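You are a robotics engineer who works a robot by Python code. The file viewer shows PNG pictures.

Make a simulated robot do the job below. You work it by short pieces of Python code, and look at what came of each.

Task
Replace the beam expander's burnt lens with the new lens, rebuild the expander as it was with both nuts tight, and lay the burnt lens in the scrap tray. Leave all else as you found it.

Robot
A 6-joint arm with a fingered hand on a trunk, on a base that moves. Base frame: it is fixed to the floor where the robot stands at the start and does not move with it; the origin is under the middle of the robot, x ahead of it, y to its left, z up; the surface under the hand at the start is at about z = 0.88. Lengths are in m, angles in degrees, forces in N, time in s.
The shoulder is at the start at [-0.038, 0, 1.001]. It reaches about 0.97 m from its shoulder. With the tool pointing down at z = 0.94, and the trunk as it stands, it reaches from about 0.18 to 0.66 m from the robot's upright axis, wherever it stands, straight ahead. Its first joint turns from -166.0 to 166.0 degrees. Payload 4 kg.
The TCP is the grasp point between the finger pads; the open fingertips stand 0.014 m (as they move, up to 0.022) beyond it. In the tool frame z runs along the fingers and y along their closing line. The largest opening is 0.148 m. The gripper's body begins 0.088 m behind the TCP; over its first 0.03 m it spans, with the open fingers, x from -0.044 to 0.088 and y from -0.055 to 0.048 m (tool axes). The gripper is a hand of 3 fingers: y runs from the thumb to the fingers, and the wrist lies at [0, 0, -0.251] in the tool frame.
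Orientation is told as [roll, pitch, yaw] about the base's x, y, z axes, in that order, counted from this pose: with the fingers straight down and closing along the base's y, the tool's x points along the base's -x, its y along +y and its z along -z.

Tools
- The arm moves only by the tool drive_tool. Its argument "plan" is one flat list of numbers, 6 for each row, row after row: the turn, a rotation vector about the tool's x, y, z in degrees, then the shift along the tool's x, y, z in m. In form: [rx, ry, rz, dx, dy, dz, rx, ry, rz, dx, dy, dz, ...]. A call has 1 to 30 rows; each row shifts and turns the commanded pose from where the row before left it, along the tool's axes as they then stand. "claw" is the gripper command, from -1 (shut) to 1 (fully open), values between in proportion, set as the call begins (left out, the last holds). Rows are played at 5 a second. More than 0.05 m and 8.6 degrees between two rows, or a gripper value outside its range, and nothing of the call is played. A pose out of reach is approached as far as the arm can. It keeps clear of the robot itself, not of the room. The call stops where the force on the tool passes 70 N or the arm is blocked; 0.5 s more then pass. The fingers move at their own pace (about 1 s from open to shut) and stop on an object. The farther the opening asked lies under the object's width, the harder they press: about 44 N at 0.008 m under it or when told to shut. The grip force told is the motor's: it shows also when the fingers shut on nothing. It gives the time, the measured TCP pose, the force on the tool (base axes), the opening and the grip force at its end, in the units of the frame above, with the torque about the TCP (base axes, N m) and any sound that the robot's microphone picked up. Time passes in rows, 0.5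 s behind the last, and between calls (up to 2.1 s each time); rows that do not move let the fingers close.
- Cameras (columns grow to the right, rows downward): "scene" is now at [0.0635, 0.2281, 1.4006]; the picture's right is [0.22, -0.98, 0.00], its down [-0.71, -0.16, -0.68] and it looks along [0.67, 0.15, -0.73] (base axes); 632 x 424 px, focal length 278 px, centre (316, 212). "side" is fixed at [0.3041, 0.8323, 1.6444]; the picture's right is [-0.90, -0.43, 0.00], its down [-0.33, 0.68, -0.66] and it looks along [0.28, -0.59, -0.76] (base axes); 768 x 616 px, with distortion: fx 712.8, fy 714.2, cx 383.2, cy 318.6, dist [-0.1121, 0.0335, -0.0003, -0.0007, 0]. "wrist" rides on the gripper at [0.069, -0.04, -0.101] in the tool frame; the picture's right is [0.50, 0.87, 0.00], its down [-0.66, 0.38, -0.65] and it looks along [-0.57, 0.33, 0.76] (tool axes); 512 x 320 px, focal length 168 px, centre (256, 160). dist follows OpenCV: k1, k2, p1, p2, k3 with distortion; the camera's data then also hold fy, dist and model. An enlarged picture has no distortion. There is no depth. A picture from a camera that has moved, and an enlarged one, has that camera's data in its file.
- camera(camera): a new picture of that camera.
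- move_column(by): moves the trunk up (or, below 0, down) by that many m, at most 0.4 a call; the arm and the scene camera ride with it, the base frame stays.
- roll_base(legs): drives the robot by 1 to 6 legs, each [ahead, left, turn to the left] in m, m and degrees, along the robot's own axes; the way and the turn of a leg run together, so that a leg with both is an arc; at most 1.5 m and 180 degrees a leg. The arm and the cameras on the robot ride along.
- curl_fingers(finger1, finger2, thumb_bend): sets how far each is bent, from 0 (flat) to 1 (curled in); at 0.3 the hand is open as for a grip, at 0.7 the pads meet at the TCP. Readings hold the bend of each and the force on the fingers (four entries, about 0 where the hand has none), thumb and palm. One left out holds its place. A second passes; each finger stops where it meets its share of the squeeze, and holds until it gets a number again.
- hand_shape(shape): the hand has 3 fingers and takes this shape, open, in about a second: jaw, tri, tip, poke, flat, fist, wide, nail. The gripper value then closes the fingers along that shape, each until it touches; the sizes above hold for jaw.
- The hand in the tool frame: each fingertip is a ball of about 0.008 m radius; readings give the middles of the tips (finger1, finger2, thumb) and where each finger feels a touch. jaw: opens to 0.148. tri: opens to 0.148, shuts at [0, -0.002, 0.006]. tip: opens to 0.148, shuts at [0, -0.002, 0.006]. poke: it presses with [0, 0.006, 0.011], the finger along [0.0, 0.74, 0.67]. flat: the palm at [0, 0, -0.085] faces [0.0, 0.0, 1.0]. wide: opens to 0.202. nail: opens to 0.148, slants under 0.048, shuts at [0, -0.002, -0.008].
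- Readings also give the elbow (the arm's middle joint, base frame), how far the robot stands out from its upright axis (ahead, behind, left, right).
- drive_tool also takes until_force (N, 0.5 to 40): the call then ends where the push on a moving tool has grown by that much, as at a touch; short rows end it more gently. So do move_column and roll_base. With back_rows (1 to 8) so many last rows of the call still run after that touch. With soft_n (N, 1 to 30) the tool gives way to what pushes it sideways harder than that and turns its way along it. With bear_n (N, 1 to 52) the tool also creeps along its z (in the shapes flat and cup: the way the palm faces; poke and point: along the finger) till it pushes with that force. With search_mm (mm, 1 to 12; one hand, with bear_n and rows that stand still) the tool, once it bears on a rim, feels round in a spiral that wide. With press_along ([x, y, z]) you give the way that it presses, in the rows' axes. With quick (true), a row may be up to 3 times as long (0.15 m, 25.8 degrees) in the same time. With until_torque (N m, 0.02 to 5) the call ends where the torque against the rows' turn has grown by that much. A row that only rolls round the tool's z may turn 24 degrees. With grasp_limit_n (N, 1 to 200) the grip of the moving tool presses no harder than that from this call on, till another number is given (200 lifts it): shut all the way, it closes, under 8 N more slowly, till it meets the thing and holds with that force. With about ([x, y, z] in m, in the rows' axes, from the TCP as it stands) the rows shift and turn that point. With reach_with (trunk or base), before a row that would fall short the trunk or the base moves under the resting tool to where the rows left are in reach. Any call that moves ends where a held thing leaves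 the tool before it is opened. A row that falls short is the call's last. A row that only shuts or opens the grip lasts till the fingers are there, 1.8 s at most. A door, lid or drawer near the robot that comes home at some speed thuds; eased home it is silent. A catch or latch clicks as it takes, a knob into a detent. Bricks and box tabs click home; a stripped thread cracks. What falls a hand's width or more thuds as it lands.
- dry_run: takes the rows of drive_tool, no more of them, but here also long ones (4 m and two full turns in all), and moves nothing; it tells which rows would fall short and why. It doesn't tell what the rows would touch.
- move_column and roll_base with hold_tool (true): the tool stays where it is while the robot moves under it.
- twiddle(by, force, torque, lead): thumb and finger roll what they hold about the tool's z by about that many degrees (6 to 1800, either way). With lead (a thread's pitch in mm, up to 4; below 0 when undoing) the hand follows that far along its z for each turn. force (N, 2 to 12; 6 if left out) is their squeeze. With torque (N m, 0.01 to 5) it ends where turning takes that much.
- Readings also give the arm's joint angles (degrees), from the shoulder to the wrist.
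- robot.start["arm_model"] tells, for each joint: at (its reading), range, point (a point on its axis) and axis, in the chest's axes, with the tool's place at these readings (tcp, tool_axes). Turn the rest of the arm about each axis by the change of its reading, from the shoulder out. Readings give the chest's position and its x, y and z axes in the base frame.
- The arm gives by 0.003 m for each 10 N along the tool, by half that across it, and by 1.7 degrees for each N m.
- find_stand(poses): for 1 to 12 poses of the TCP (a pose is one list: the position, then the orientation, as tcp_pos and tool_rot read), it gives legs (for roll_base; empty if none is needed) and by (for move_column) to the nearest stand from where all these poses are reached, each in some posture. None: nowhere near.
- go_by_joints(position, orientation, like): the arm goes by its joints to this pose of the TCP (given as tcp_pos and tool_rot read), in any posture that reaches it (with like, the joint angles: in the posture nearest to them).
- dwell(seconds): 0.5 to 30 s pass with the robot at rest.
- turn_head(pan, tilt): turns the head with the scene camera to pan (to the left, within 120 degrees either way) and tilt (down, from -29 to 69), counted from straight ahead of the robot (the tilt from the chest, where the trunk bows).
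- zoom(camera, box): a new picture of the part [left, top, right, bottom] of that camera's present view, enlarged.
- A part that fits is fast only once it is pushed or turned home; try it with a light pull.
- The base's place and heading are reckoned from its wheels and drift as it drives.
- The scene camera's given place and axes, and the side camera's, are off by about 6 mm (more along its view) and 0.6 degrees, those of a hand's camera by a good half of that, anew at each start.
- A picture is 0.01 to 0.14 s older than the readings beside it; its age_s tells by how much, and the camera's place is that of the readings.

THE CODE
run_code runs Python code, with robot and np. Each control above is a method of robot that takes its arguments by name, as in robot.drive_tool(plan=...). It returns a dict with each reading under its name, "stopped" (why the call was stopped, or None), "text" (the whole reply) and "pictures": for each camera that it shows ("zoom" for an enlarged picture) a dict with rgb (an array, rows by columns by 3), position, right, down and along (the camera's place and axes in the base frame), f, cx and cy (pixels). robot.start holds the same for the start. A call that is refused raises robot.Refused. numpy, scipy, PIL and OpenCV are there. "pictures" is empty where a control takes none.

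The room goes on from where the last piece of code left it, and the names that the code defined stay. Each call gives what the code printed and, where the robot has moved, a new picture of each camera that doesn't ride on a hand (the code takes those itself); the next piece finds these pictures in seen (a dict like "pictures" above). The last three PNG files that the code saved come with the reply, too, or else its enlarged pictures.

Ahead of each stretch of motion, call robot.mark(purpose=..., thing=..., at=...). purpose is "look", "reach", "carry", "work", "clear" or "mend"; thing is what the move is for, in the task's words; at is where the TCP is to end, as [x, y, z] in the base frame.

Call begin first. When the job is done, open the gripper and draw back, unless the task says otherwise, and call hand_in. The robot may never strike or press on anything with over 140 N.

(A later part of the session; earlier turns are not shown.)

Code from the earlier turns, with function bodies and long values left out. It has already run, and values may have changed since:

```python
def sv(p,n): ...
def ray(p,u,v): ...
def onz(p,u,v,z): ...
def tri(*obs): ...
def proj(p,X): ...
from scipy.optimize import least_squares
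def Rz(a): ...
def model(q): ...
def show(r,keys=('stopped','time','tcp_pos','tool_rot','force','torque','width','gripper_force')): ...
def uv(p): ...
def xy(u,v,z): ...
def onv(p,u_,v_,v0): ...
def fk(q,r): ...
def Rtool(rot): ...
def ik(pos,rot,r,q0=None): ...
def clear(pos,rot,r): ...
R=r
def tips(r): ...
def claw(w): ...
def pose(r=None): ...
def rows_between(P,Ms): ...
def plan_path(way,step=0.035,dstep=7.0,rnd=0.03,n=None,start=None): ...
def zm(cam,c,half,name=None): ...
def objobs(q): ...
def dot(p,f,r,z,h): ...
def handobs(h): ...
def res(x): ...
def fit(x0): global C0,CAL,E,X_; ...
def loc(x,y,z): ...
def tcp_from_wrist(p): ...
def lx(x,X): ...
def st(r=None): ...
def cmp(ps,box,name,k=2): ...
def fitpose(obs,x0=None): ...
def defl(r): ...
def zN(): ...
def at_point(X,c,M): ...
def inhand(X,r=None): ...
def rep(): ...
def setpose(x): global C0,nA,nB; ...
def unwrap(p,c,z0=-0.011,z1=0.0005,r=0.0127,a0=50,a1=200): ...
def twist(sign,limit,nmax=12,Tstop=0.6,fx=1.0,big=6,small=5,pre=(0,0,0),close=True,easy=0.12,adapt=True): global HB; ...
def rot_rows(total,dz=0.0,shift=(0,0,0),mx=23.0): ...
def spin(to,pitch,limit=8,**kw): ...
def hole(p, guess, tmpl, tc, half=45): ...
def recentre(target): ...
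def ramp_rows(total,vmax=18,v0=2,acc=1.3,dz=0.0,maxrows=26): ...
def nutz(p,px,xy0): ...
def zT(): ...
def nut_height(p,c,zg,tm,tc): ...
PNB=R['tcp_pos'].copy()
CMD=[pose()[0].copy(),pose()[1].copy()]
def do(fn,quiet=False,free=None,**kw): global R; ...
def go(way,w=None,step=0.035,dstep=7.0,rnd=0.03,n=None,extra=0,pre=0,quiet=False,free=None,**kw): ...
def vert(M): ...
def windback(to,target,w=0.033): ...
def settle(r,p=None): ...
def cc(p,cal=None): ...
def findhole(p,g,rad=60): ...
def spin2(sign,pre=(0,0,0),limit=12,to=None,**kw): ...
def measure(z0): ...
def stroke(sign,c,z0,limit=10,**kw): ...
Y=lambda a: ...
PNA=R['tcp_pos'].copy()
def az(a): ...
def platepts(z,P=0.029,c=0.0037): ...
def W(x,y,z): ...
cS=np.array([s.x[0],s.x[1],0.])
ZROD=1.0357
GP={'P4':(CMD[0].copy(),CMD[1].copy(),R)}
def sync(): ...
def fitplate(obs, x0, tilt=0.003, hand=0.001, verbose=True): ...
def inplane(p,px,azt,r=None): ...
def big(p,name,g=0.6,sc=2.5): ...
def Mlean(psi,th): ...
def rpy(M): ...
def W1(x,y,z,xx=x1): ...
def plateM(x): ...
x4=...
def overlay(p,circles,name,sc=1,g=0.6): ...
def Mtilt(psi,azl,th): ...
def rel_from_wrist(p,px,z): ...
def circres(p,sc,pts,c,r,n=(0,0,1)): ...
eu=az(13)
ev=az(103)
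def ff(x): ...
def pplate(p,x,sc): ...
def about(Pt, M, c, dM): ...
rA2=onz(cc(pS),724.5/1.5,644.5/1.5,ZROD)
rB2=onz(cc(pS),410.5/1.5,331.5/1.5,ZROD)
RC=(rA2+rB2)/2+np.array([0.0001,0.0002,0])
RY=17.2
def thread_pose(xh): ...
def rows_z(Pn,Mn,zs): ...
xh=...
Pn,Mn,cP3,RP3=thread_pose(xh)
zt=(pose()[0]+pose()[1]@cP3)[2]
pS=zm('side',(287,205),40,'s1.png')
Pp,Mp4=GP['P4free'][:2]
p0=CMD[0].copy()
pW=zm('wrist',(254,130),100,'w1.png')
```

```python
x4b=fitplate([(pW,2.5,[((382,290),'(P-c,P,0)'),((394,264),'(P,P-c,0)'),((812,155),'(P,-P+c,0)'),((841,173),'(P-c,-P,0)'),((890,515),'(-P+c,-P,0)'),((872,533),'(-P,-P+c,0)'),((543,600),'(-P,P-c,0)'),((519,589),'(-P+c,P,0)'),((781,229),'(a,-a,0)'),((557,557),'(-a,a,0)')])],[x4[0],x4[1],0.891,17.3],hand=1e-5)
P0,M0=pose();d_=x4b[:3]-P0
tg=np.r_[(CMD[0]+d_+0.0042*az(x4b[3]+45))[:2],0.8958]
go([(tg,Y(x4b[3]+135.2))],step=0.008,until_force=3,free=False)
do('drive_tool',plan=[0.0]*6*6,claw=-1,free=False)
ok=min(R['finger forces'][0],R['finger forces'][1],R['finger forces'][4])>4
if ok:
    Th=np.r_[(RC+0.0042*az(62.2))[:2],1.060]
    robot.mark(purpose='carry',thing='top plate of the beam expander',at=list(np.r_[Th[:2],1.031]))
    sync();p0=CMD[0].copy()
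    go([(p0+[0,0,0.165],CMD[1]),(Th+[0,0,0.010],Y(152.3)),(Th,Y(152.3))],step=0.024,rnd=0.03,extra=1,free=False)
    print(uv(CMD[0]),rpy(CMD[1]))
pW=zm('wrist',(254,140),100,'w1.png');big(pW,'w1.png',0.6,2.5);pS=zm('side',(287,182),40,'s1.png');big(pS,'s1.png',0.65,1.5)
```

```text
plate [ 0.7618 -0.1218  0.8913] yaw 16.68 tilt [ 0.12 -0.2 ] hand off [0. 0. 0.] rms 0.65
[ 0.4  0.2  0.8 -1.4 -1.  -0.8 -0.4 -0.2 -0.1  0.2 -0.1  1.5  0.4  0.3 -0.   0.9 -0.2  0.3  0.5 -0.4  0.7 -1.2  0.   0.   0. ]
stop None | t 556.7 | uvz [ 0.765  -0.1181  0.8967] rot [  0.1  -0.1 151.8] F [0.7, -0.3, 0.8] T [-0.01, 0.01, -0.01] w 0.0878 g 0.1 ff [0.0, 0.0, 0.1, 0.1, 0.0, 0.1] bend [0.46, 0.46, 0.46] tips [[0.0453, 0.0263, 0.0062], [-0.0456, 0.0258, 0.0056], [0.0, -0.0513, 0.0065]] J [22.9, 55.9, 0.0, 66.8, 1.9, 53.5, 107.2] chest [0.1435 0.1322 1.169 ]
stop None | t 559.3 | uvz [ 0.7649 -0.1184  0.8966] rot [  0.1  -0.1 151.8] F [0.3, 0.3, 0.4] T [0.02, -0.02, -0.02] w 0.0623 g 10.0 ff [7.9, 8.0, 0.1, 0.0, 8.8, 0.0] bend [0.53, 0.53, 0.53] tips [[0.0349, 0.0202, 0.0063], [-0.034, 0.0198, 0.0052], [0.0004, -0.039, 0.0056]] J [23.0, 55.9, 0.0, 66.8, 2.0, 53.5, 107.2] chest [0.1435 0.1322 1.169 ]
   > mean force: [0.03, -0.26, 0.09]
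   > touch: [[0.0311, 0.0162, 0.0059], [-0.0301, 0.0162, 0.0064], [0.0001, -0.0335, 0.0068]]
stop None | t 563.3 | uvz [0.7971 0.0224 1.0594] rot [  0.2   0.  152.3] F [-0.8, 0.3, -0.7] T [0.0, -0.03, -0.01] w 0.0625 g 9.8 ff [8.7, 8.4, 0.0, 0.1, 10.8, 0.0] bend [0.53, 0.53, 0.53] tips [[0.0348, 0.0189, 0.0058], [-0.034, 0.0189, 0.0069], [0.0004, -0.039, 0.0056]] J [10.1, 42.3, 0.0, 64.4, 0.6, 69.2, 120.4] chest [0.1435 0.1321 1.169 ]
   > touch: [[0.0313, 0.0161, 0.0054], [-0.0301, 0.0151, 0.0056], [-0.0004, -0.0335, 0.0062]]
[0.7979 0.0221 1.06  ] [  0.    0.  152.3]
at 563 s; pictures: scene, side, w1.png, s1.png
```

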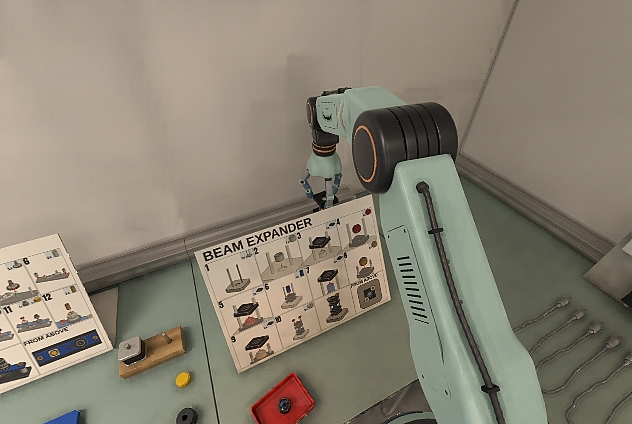

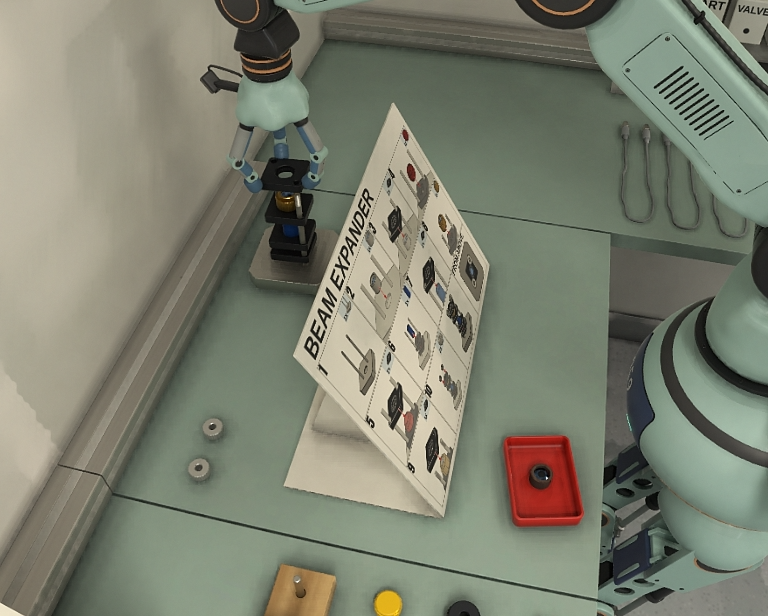

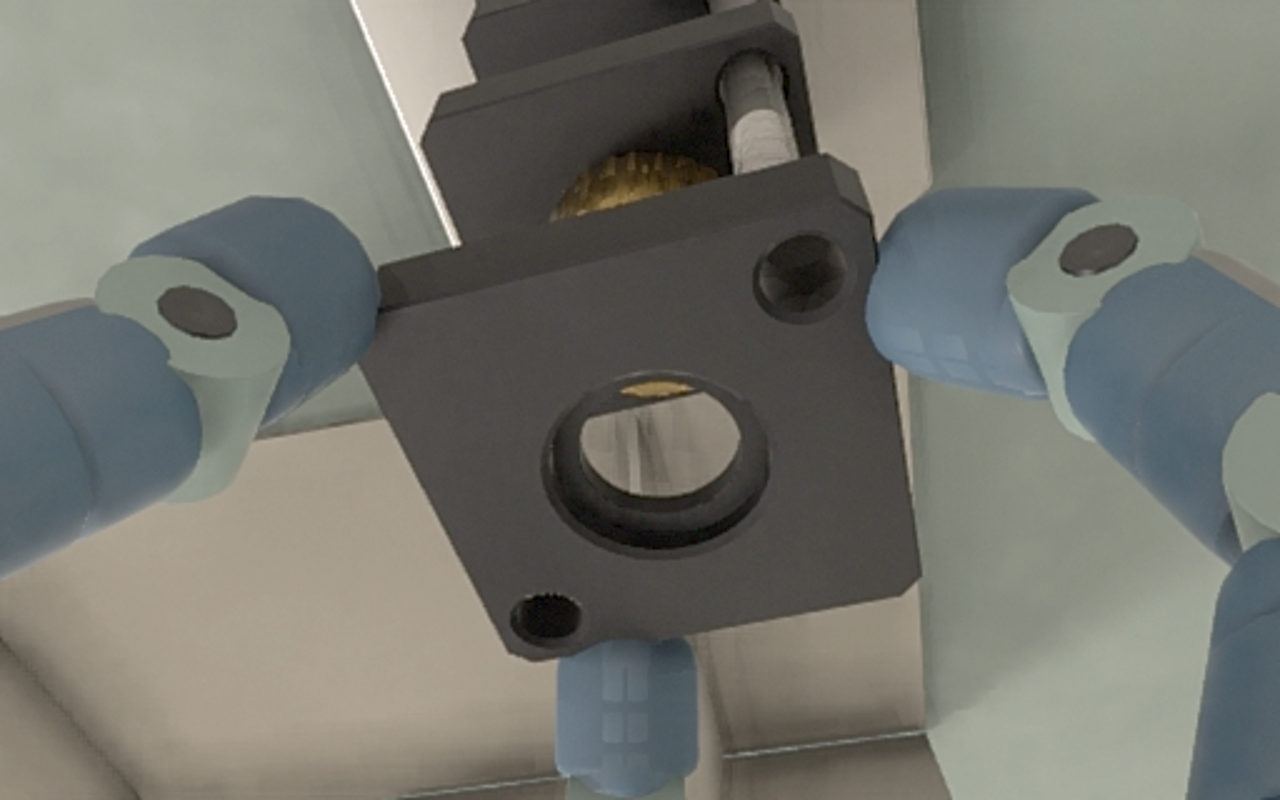

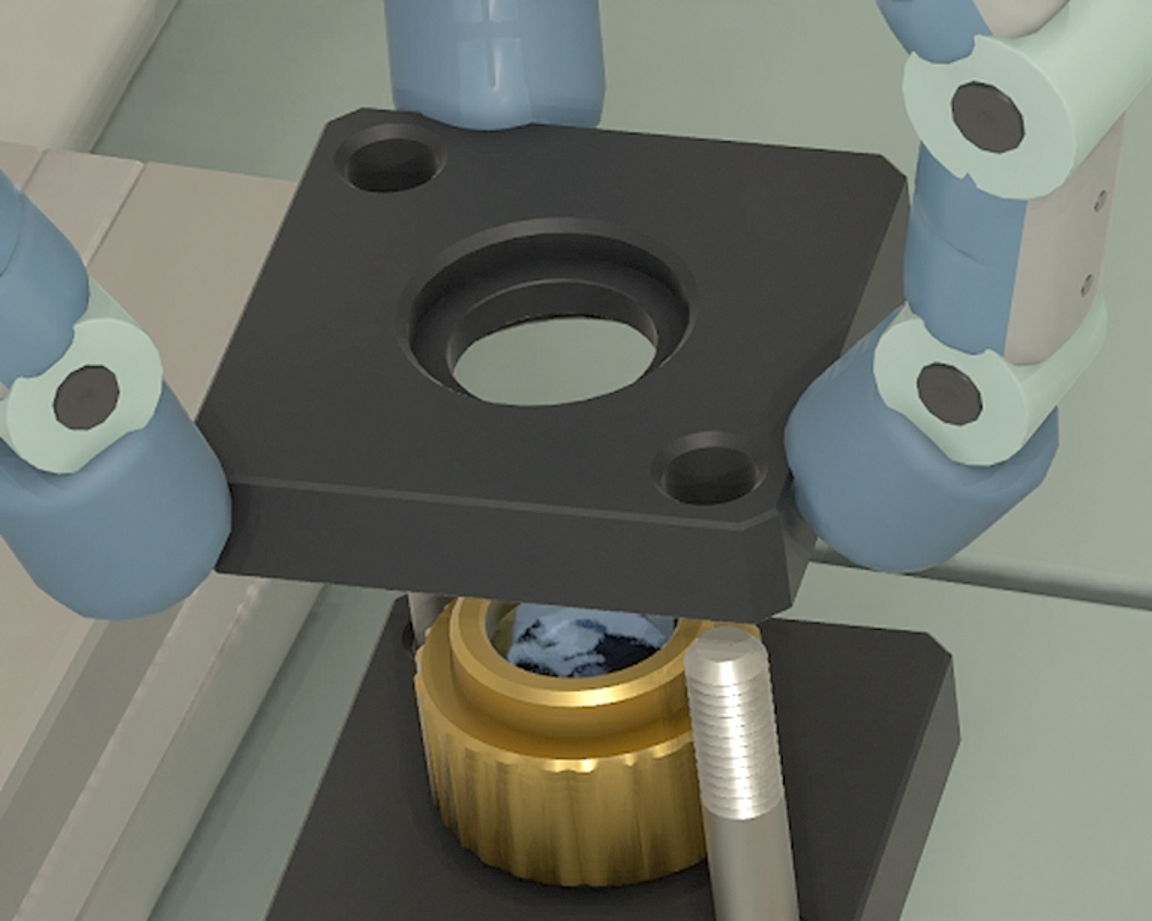

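```python
xh=fitplate([(pW,2.5,[((837,197),'(P,-P+c,0)'),((872,216),'(P-c,-P,0)'),((922,576),'(-P+c,-P,0)'),((903,596),'(-P,-P+c,0)'),((508,651),'(-P+c,P,0)'),((533,662),'(-P,P-c,0)'),((803,277),'(a,-a,0)'),((547,620),'(-a,a,0)'),((825,152),'(P,-P+c,-t)'),((857,171),'(P-c,-P,-t)'),((378,267),'(P,P-c,-t)')]),
 (pS,1.5,[((327,123),'(P,-P+c,0)'),((361,108),'(P-c,-P,0)'),((881,155),'(-P+c,-P,0)'),((907,178),'(-P,-P+c,0)'),((779,511),'(-P,P-c,0)'),((741,525),'(-P+c,P,0)'),((791,605),'(-P,P-c,-t)'),((754,623),'(-P+c,P,-t)'),((708,469),'(-a,a,0)'),((391,158),'(a,-a,0)'),((217,571),'(P-c,P,-t)')])],[cS[0],cS[1],1.056,17.3],tilt=0.02)
Pn,Mn,cP4,RP4=thread_pose(xh)
Pn=Pn-0.0002*eu
print(uv(R['tcp_pos']),uv(CMD[0]),uv(Pn),rpy(Mn))
if np.linalg.norm(Pn-CMD[0])<0.003 and abs(xh[3]-RY)<2:
    zc=CMD[0][2];gap=xh[2]-0.0107-ZROD
    zs=list(zc-np.cumsum([0.002,0.004,gap-0.0075,0.0025,0.002,0.002,0.003,0.003]));zs+=list(np.linspace(zs[-1],zc-(xh[2]-1.0272)-0.001,6)[1:])
    do('drive_tool',plan=rows_z(Pn,Mn,zs),until_force=5,free=False)
    zt=(pose()[0]+pose()[1]@cP4)[2];print('plate top',zt)
    if zt<1.0278:
        robot.mark(purpose='clear',thing='top plate of the beam expander',at=list(CMD[0]+[0,0,0.04]))
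        do('drive_tool',plan=[0.0]*6*2,claw=claw(0.085),free=False)
pW=zm('wrist',(254,140),100,'w1.png');pS=zm('side',(287,195),40,'s1.png');pS3=zm('side',(290,245),60,'s2.png')
```

```text
plate [0.7948 0.0178 1.0551] yaw 17.28 tilt [0.02 0.12] hand off [ 0.0007 -0.0004  0.0007] rms 1.0
[ 1.1 -1.4  0.4 -0.3 -0.4 -0.  -1.7  0.  -1.5  1.4  0.4  0.8 -0.3 -0.1  1.5 -1.  -0.   0.7 -0.1  1.1  0.1 -0.9 -2.2  0.   0.7 -0.5  0.8  0.  -0.8
 -0.9  1.1  0.4  0.3  2.5  0.4 -1.1 -0.9 -1.6  1.3  1.1 -0.5  2.  -0.  -1.7  0.   0.1  0.7 -0.4  0.7]
shift u,v 0.000366057519017243 0.0011698065629642694 turn [-0.0231 -0.1182 -0.0753] in hand [0.0005 0.005  0.0049] gap 0.008748459703293632
[0.7971 0.0224 1.0594] [0.7979 0.0221 1.06  ] [0.798  0.0233 1.06  ] [ -0.0346   0.1154 152.2247]
stop None | t 566.3 | uvz [0.7978 0.0238 1.0317] rot [  0.1   0.1 152.3] F [0.1, 0.4, 1.0] T [0.03, -0.01, 0.02] w 0.0628 g 9.5 ff [8.8, 8.7, 0.0, 0.0, 11.3, 0.0] bend [0.53, 0.53, 0.53] tips [[0.034, 0.0189, 0.0061], [-0.034, 0.0189, 0.0069], [0.0001, -0.0393, 0.0057]] J [10.0, 43.8, 0.0, 66.3, 0.6, 65.8, 120.6] chest [0.1434 0.1322 1.169 ]
   > touch: [[0.0316, 0.0146, 0.0063], [-0.0303, 0.0156, 0.0057], [-0.0005, -0.0336, 0.0062]]
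plate top 1.0268026501175138
stop None | t 567.5 | uvz [0.7981 0.0236 1.0305] rot [  0.2   0.1 152.3] F [0.4, -0.1, 0.1] T [-0.02, 0.0, 0.0] w 0.0844 g 0.0 ff [0.0, 0.0, 0.1, 0.1, 0.0, 0.0] bend [0.47, 0.47, 0.47] tips [[0.0445, 0.0254, 0.0056], [-0.0444, 0.0251, 0.0062], [0.0, -0.0496, 0.0055]] J [10.0, 43.9, 0.0, 66.3, 0.6, 65.7, 120.6] chest [0.1435 0.1322 1.169 ]
   > mean force: [0.08, -0.17, 0.83]
at 568 s; pictures: scene, side, w1.png, s1.png, s2.png
```

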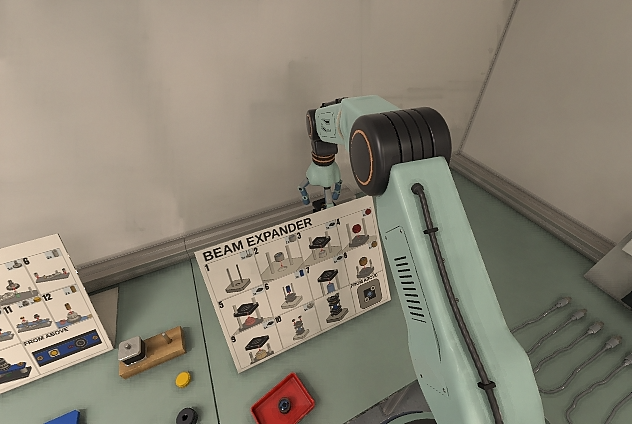

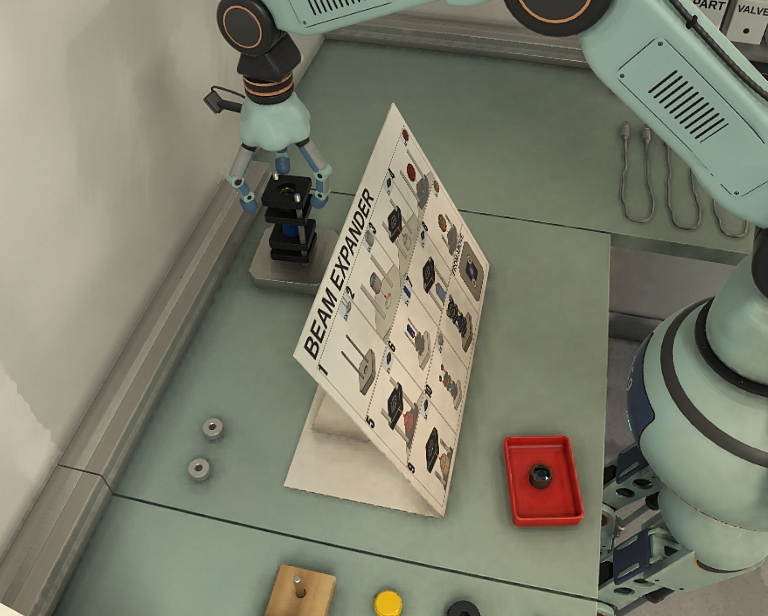

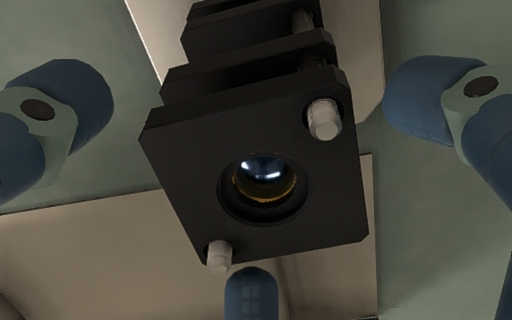

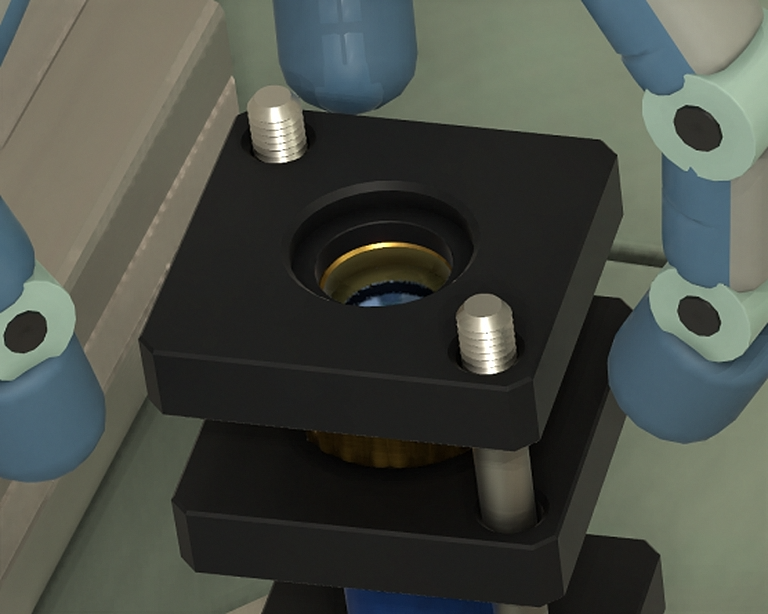

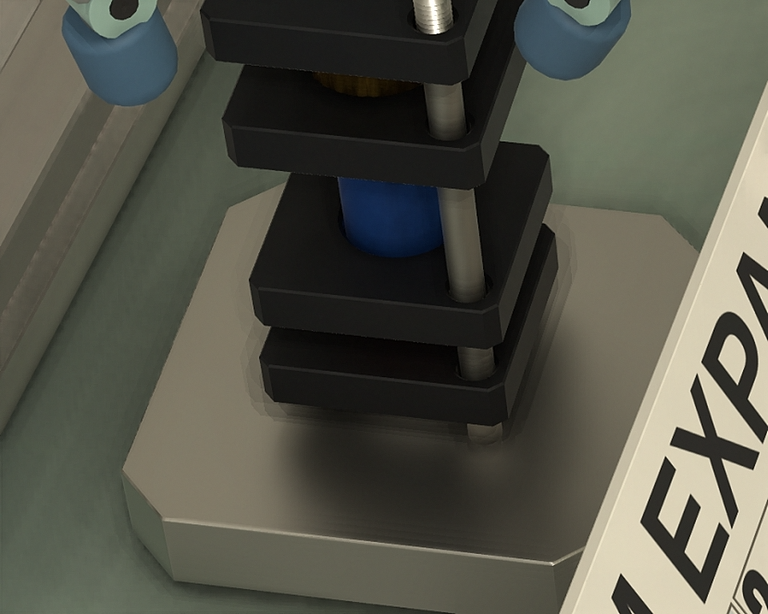

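```python
pn=zm('side',(206,448),45,'s0.png')
print(proj(cc(pn),np.array([np.r_[PNB[:2],0.896],np.r_[PNA[:2],0.896]])).round(0))
robot.mark(purpose='reach',thing='first nut',at=list(np.r_[PNB[:2],0.8965]))
sync();p0=CMD[0].copy();NB=np.r_[PNB[:2],0]
# fingers stay wide till they are above the rod ends; the claw narrows on the way down
go([(p0+[0,0,0.04],Y(160)),(xy(0.803,0.20,1.06),Y(235)),(NB+[0,0,0.99],Y(290))],step=0.03,dstep=8,rnd=0.03,free=False)
sync()
go([(NB+[0,0,0.925],Y(310))],step=0.018,dstep=6,w=0.04,extra=1,free=False)
print(uv(CMD[0]),rpy(CMD[1]))
pW=zm('wrist',(252,130),64,'w1.png');overlay(pW,[(np.r_[PNB[:2],0.896],0.0127,'yellow')],'w1.png',2.5,0.9);pS=zm('side',(212,420),40,'s1.png')
```

```text
[[426. 130.]
 [300. 499.]]
stop None | t 572.5 | uvz [0.8064 0.3288 0.9905] rot [ -0.    0.2 -69.9] F [-0.4, 0.7, 0.3] T [0.0, 0.01, -0.03] w 0.0844 g 0.1 ff [0.1, 0.0, 0.0, 0.2, 0.0, 0.0] bend [0.47, 0.47, 0.47] tips [[0.0445, 0.0254, 0.0056], [-0.0444, 0.0251, 0.0062], [0.0, -0.0496, 0.0055]] J [-17.3, 51.7, 0.0, 58.2, -1.2, 66.1, 10.7] chest [0.1435 0.1321 1.169 ]
stop None | t 574.3 | uvz [0.8067 0.3284 0.925 ] rot [  0.1   0.  -50.1] F [0.4, -0.1, -0.5] T [0.0, 0.0, -0.04] w 0.0392 g 0.0 ff [0.0, 0.0, 0.0, 0.0, 0.0, 0.0] bend [0.6, 0.59, 0.59] tips [[0.0245, 0.0146, 0.0063], [-0.0244, 0.0136, 0.0061], [0.0003, -0.0284, 0.0058]] J [-17.3, 56.6, 0.0, 59.7, -1.5, 59.6, -8.8] chest [0.1434 0.1322 1.169 ]
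[0.806  0.3285 0.925 ] [  0.   0. -50.]
at 574 s; pictures: scene, side, s0.png, w1.png, s1.png
```

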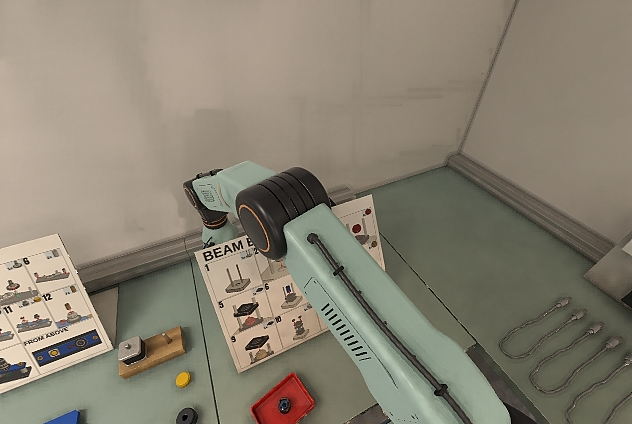

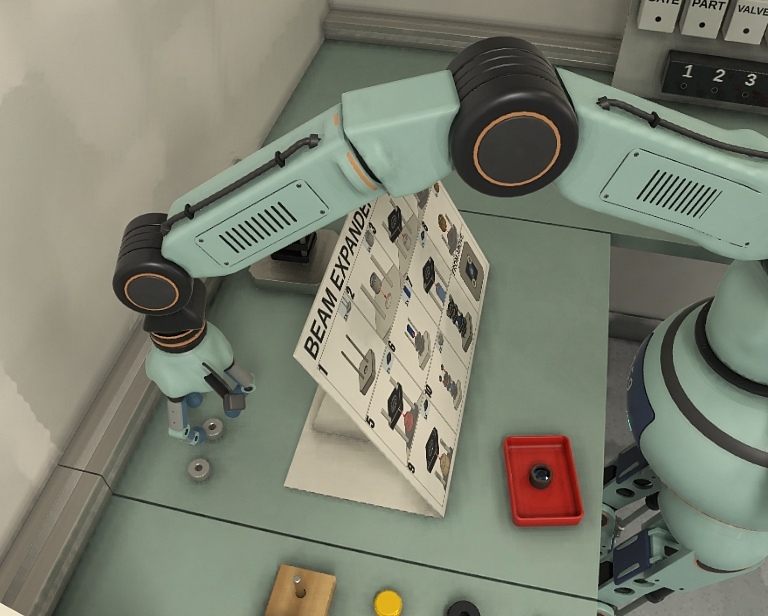

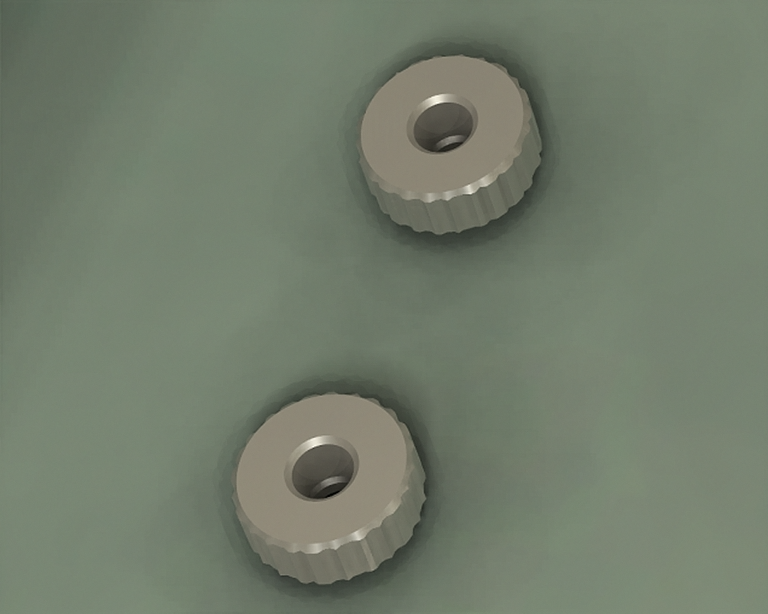

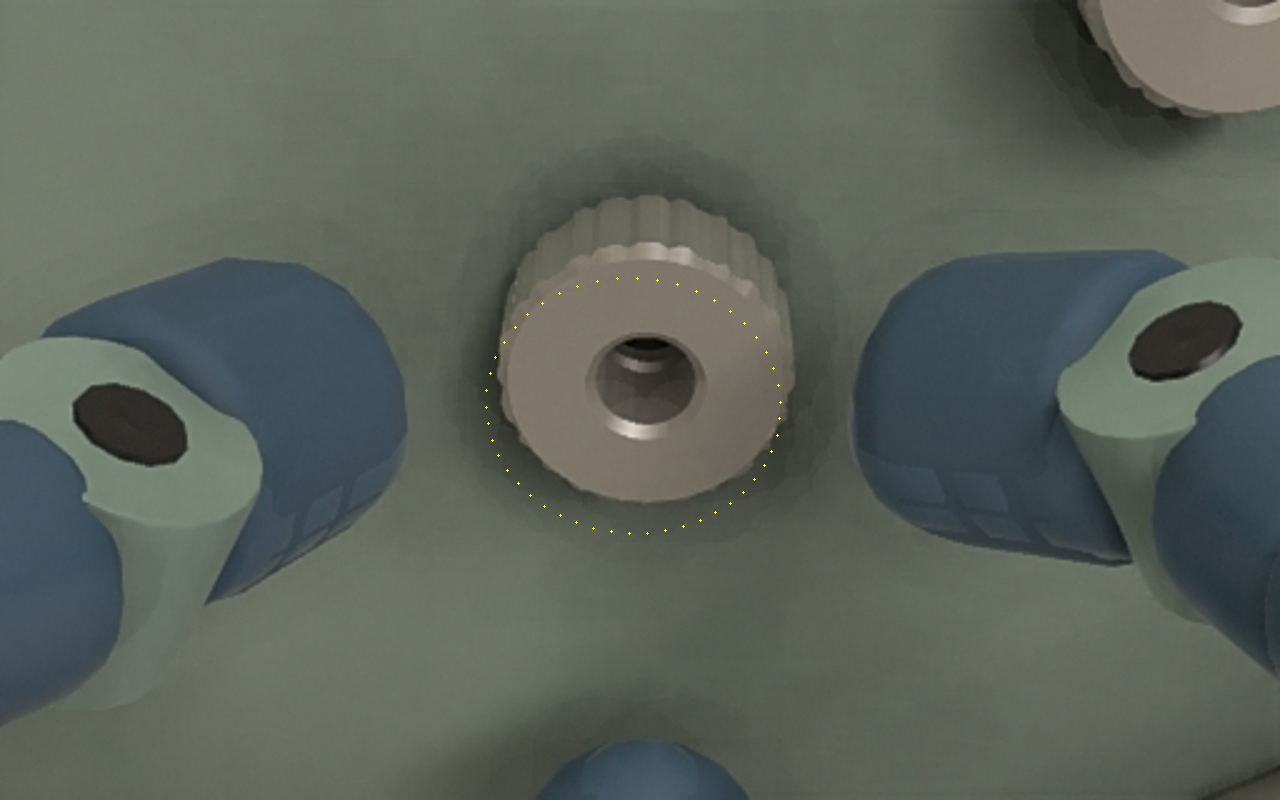

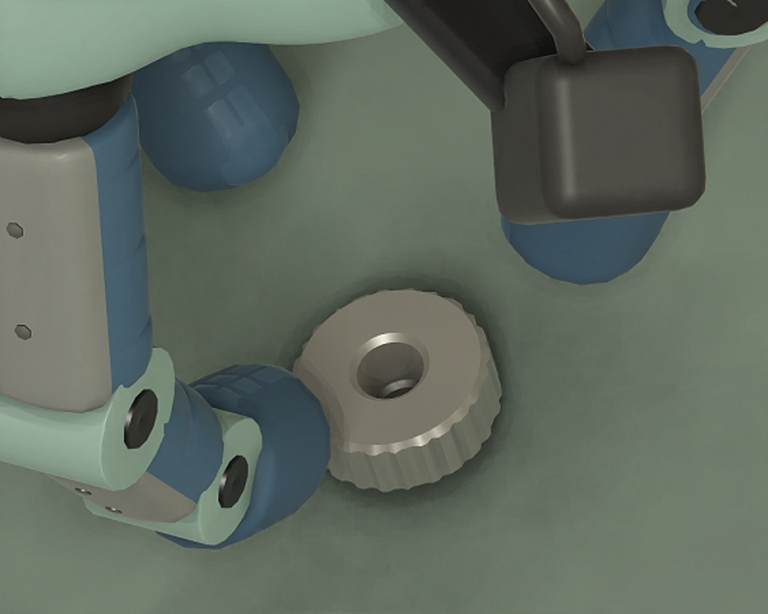

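```python
X,e=tri((cc(pW),646.5/2.5,386.5/2.5),(cc(pn),442.5,123.5));print(uv(X),e,uv(onz(cc(pW),646.5/2.5,386.5/2.5,0.896)))
NAs=onz(cc(pn),321.5,468.5,X[2]);print('nut A',uv(NAs))
P0,M0=pose();d_=X-P0
tg=np.r_[(CMD[0]+d_)[:2],0.8966]
go([(tg+[0,0,0.012],Y(310)),(tg,Y(310))],step=0.008,rnd=0.004,until_force=3,free=False)
do('drive_tool',plan=[0.0]*6*5,claw=claw(0.012),grasp_limit_n=10,free=False)
Wm=zm('wrist',(252,150),64,'w0.png');print(findhole(Wm,(256,166),35))
ok=min(R['finger forces'][0],R['finger forces'][1],R['finger forces'][4])>3
RB=rB2.copy();RA=rA2.copy()
if ok:
    Th=np.r_[RB[:2]+[0,0.0006],1.060]
    robot.mark(purpose='carry',thing='first nut',at=list(np.r_[Th[:2],1.0475]))
    sync();p0=CMD[0].copy()
    go([(p0+[0,0,0.07],Y(318)),(xy(0.81,0.17,1.075),Y(355)),(Th+[0,0,0.014],Y(34)),(Th,Y(36))],step=0.028,dstep=7,rnd=0.03,extra=1,free=False)
    print(uv(CMD[0]),rpy(CMD[1]))
pW=zm('wrist',(252,140),64,'w1.png');big(pW,'w1.png',0.8,2.5);pS=zm('side',(277,170),24,'s1.png');big(pS,'s1.png',0.8,1.5)
```

```text
[0.7962 0.3367 0.9136] [0.0002, 0.0002] [0.8044 0.3309 0.896 ]
nut A [0.7913 0.3929 0.9136]
stop None | t 576.3 | uvz [0.7962 0.3366 0.8971] rot [  0.1   0.  -50.1] F [-0.5, 0.1, 0.1] T [-0.01, 0.03, 0.01] w 0.0395 g 0.1 ff [0.3, 0.0, 0.0, 0.0, 0.1, 0.0] bend [0.6, 0.59, 0.59] tips [[0.024, 0.013, 0.0051], [-0.0244, 0.0136, 0.0061], [0.0003, -0.0284, 0.0058]] J [-18.2, 57.8, 0.0, 62.4, -1.6, 55.8, -7.7] chest [0.1435 0.1322 1.169 ]
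stop None | t 577.9 | uvz [0.7962 0.3364 0.897 ] rot [  0.   -0.  -50.1] F [-0.3, -0.1, 0.2] T [-0.02, 0.01, -0.04] w 0.0225 g 10.3 ff [8.3, 8.7, 0.0, 0.1, 8.2, 0.0] bend [0.65, 0.64, 0.64] tips [[0.0158, 0.0089, 0.0049], [-0.0159, 0.009, 0.0062], [0.0001, -0.0178, 0.0056]] J [-18.2, 57.8, 0.0, 62.4, -1.7, 55.8, -7.7] chest [0.1435 0.1322 1.169 ]
   > mean force: [0.03, 0.19, 0.24]
   > touch: [[0.011, 0.0062, 0.0056], [-0.0119, 0.0061, 0.0059], [-0.0014, -0.0131, 0.0051]]
((np.int64(253), np.int64(166)), 0.53)
stop None | t 582.5 | uvz [ 0.8171 -0.      1.0606] rot [-0.3 -0.2 36. ] F [-0.3, 0.2, 0.5] T [-0.03, 0.02, -0.02] w 0.0236 g 10.1 ff [7.6, 8.8, 0.0, 0.0, 9.2, 0.0] bend [0.65, 0.64, 0.64] tips [[0.0165, 0.0077, 0.0048], [-0.0159, 0.009, 0.0062], [0.0001, -0.0178, 0.0056]] J [11.8, 46.4, 0.0, 56.4, 0.7, 72.7, -124.9] chest [0.1435 0.1321 1.1689]
   > touch: [[0.0108, 0.0049, 0.0052], [-0.012, 0.0062, 0.0063], [-0.0004, -0.0121, 0.0052]]
[0.8174 0.     1.06  ] [ 0.  0. 36.]
at 583 s; pictures: scene, side, w0.png, w1.png, s1.png
```

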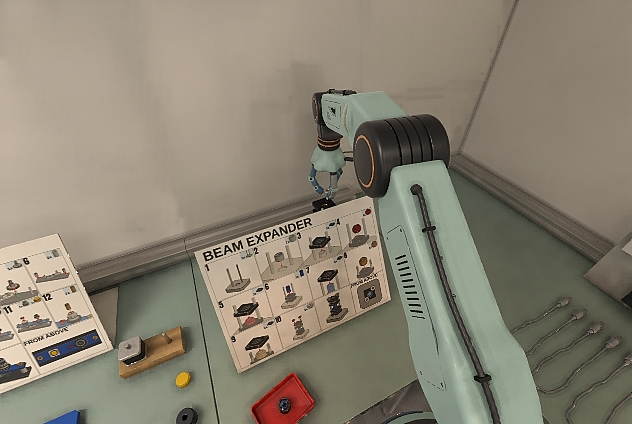

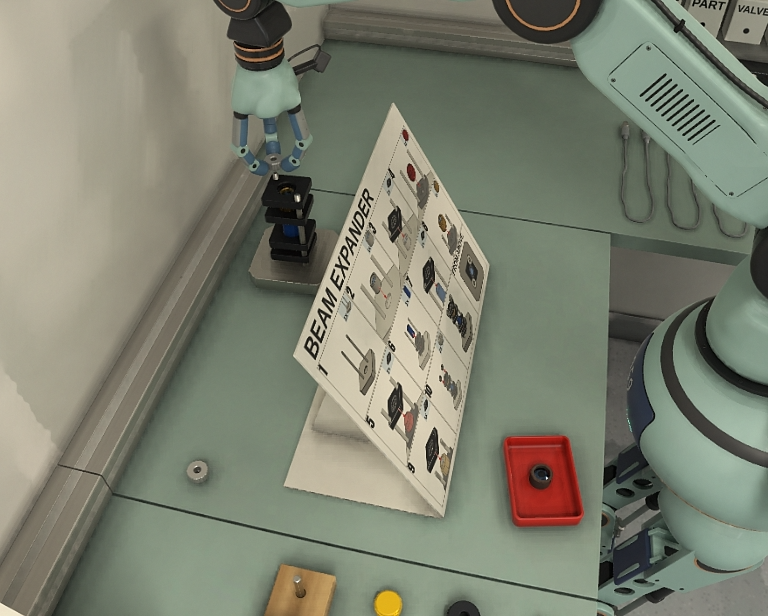

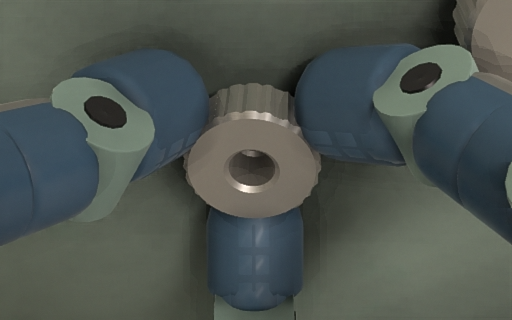

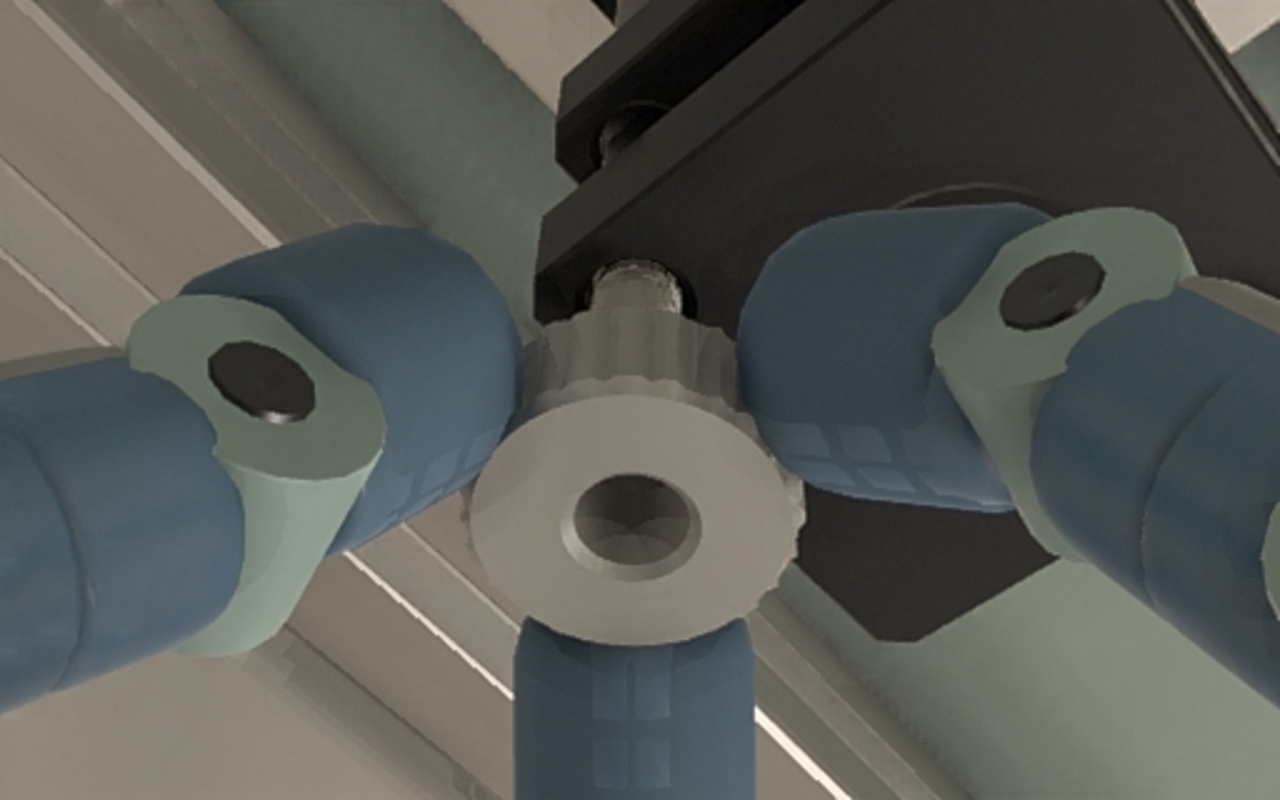

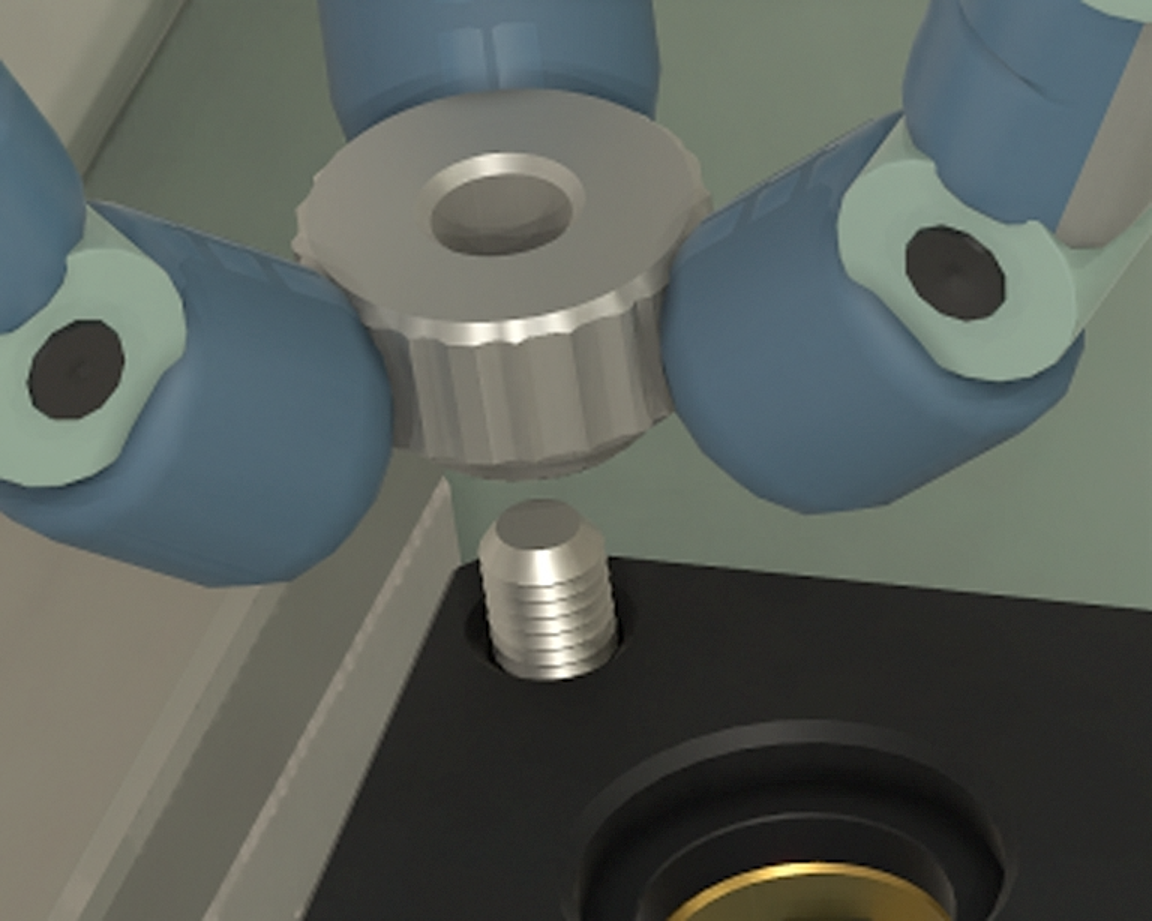

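```python
def nutfit(pW,pS,hw,hs,rod,rodw,zr=1.029):
    # nut top centre from both pictures, with the hand camera tied to the rod's line in its picture
    def f(x):
        off=x[3:6]
        r=list((proj(cc(pW),x[:3]-off)[0]*2.5-0.5-hw))+list(proj(cc(pS),x[:3])[0]*1.5-0.5-hs)
        a=proj(cc(pW),np.array([np.r_[rod[:2],1.025]-off,np.r_[rod[:2],1.035]-off]))*2.5-0.5
        r+=[np.interp(rodw[1],a[:,1],a[:,0])-rodw[0]]
        return np.r_[r,off/0.001*1.5]
    s=least_squares(f,np.r_[rod[:2],1.06,0,0,0]);print('nut',uv(s.x[:3]),'off',s.x[3:],s.fun.round(1));return s.x
RBs=onz(cc(pS),538.5/1.5,524.5/1.5,ZROD);print('rod',uv(RBs))
xn=nutfit(pW,pS,(632,527),(502,204),RBs,(637,295))
print('in hand',inhand(xn[:3]-xn[3:]))
dd=np.r_[RBs[:2]-xn[:2],0];print(dd@eu,dd@ev)
overlay(pS,[(xn[:3],0.0119,'yellow'),(xn[:3]-[0,0,0.0105],0.0127,'cyan'),(xn[:3]-[0,0,0.0155],0.0085,'red')],'s1.png',1.5,0.8)
overlay(pW,[(xn[:3]-xn[3:],0.0119,'yellow'),(xn[:3]-xn[3:]-[0,0,0.0105],0.0127,'cyan'),(np.r_[RBs[:2],1.027]-xn[3:],0.005,'red')],'w1.png',2.5,0.8)
```

```text
rod [ 0.8173 -0.0006  1.0357]
nut [ 0.8165 -0.0006  1.06  ] off [-0.0001 -0.0008 -0.0006] [ 0.1 -0.1 -0.1 -0.1 -0.2 -0.2 -1.1 -0.9]
in hand [0.0002 0.0002 0.    ]
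0.0007581481116472125 -1.27247308540402e-06
at 583 s; pictures: s1.png, w1.png
```

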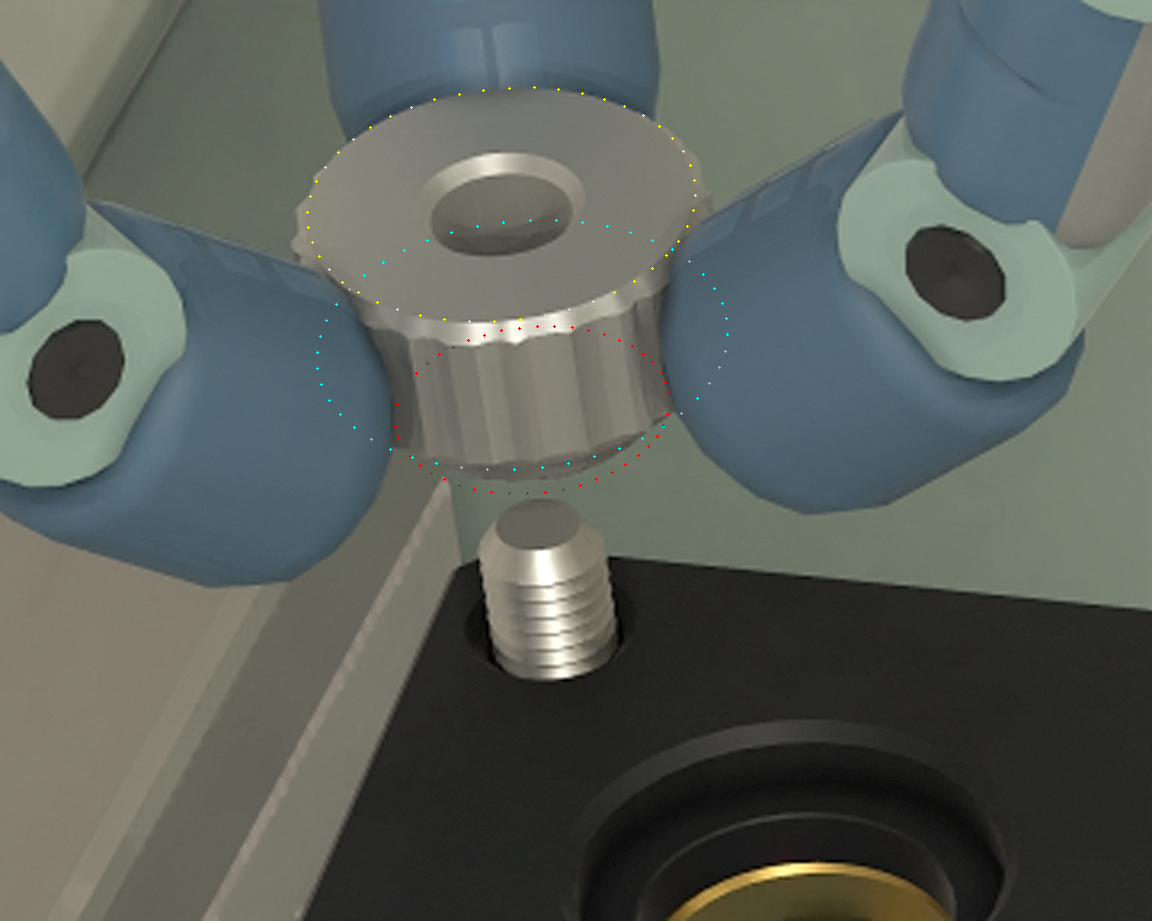

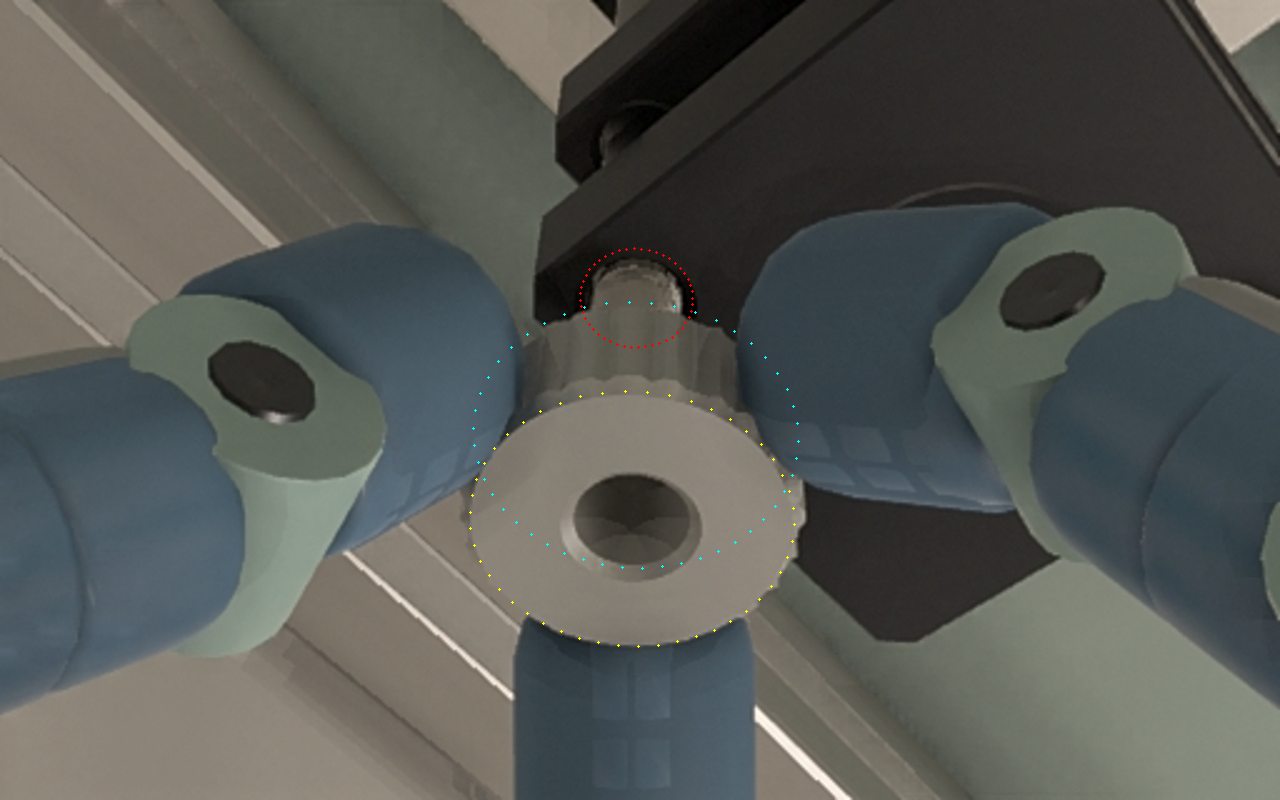

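```python
NUT=np.r_[RBs[:2],1.047]
z0=R['tcp_pos'][2]
go([(CMD[0]+dd+[0,0,-0.003],CMD[1]),(CMD[0]+dd+[0,0,-0.0155],CMD[1])],step=0.0016,rnd=0.001,until_force=2.5,free=False)
print('sank',z0-R['tcp_pos'][2]);rep()
def zB(): return zm('side',(277,170),24)
pS=zB();big(pS,'s1.png',0.8,1.5)
pW=zm('wrist',(252,150),64,'w1.png');print(findhole(pW,(256,166),35))
```

```text
stop stopped in row 14: the force on the tool changed by as much as was asked; the commanded pose now lies on the row's line, as far along as the tool got | t 585.9 | uvz [ 0.8175 -0.0001  1.0478] rot [-0.4 -0.2 36. ] F [0.9, -0.2, 1.5] T [0.0, -0.06, 0.05] w 0.024 g 9.8 ff [7.1, 9.0, 0.1, 0.1, 9.5, 0.0] bend [0.65, 0.65, 0.63] tips [[0.0165, 0.0077, 0.0048], [-0.017, 0.009, 0.0046], [0.0001, -0.0178, 0.0056]] J [11.7, 47.1, 0.0, 57.3, 0.7, 71.0, -124.8] chest [0.1435 0.1321 1.1689]
   > touch: [[0.0114, 0.0049, 0.0053], [-0.0124, 0.0059, 0.0053], [-0.0003, -0.0128, 0.0057]]
   > stopped in row 14: the force on the tool changed by as much as was asked; the commanded pose now lies on the row's line, as far along as the tool got
sank 0.012889341092345852
yaw 36.0 nut [ 0.4 -0.4  0.8] Ftool [-0.6 -0.7 -1.5] Tz 0.05 Tnut 0.05 ff [7.1, 9.0, 0.1, 0.1, 9.5, 0.0] g 9.8 d [-1.6, 0.7, 0.1] r [18.2, 19.2, 17.8] z [0.0048, 0.0046, 0.0056] b [0.65, 0.65, 0.63] stopped in row 14: the force on the tool changed by as much as was asked; the commanded pose now lies on the row's line, as far along as the tool got
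((np.int64(253), np.int64(166)), 0.75)
at 586 s; pictures: scene, side, s1.png, w1.png
```

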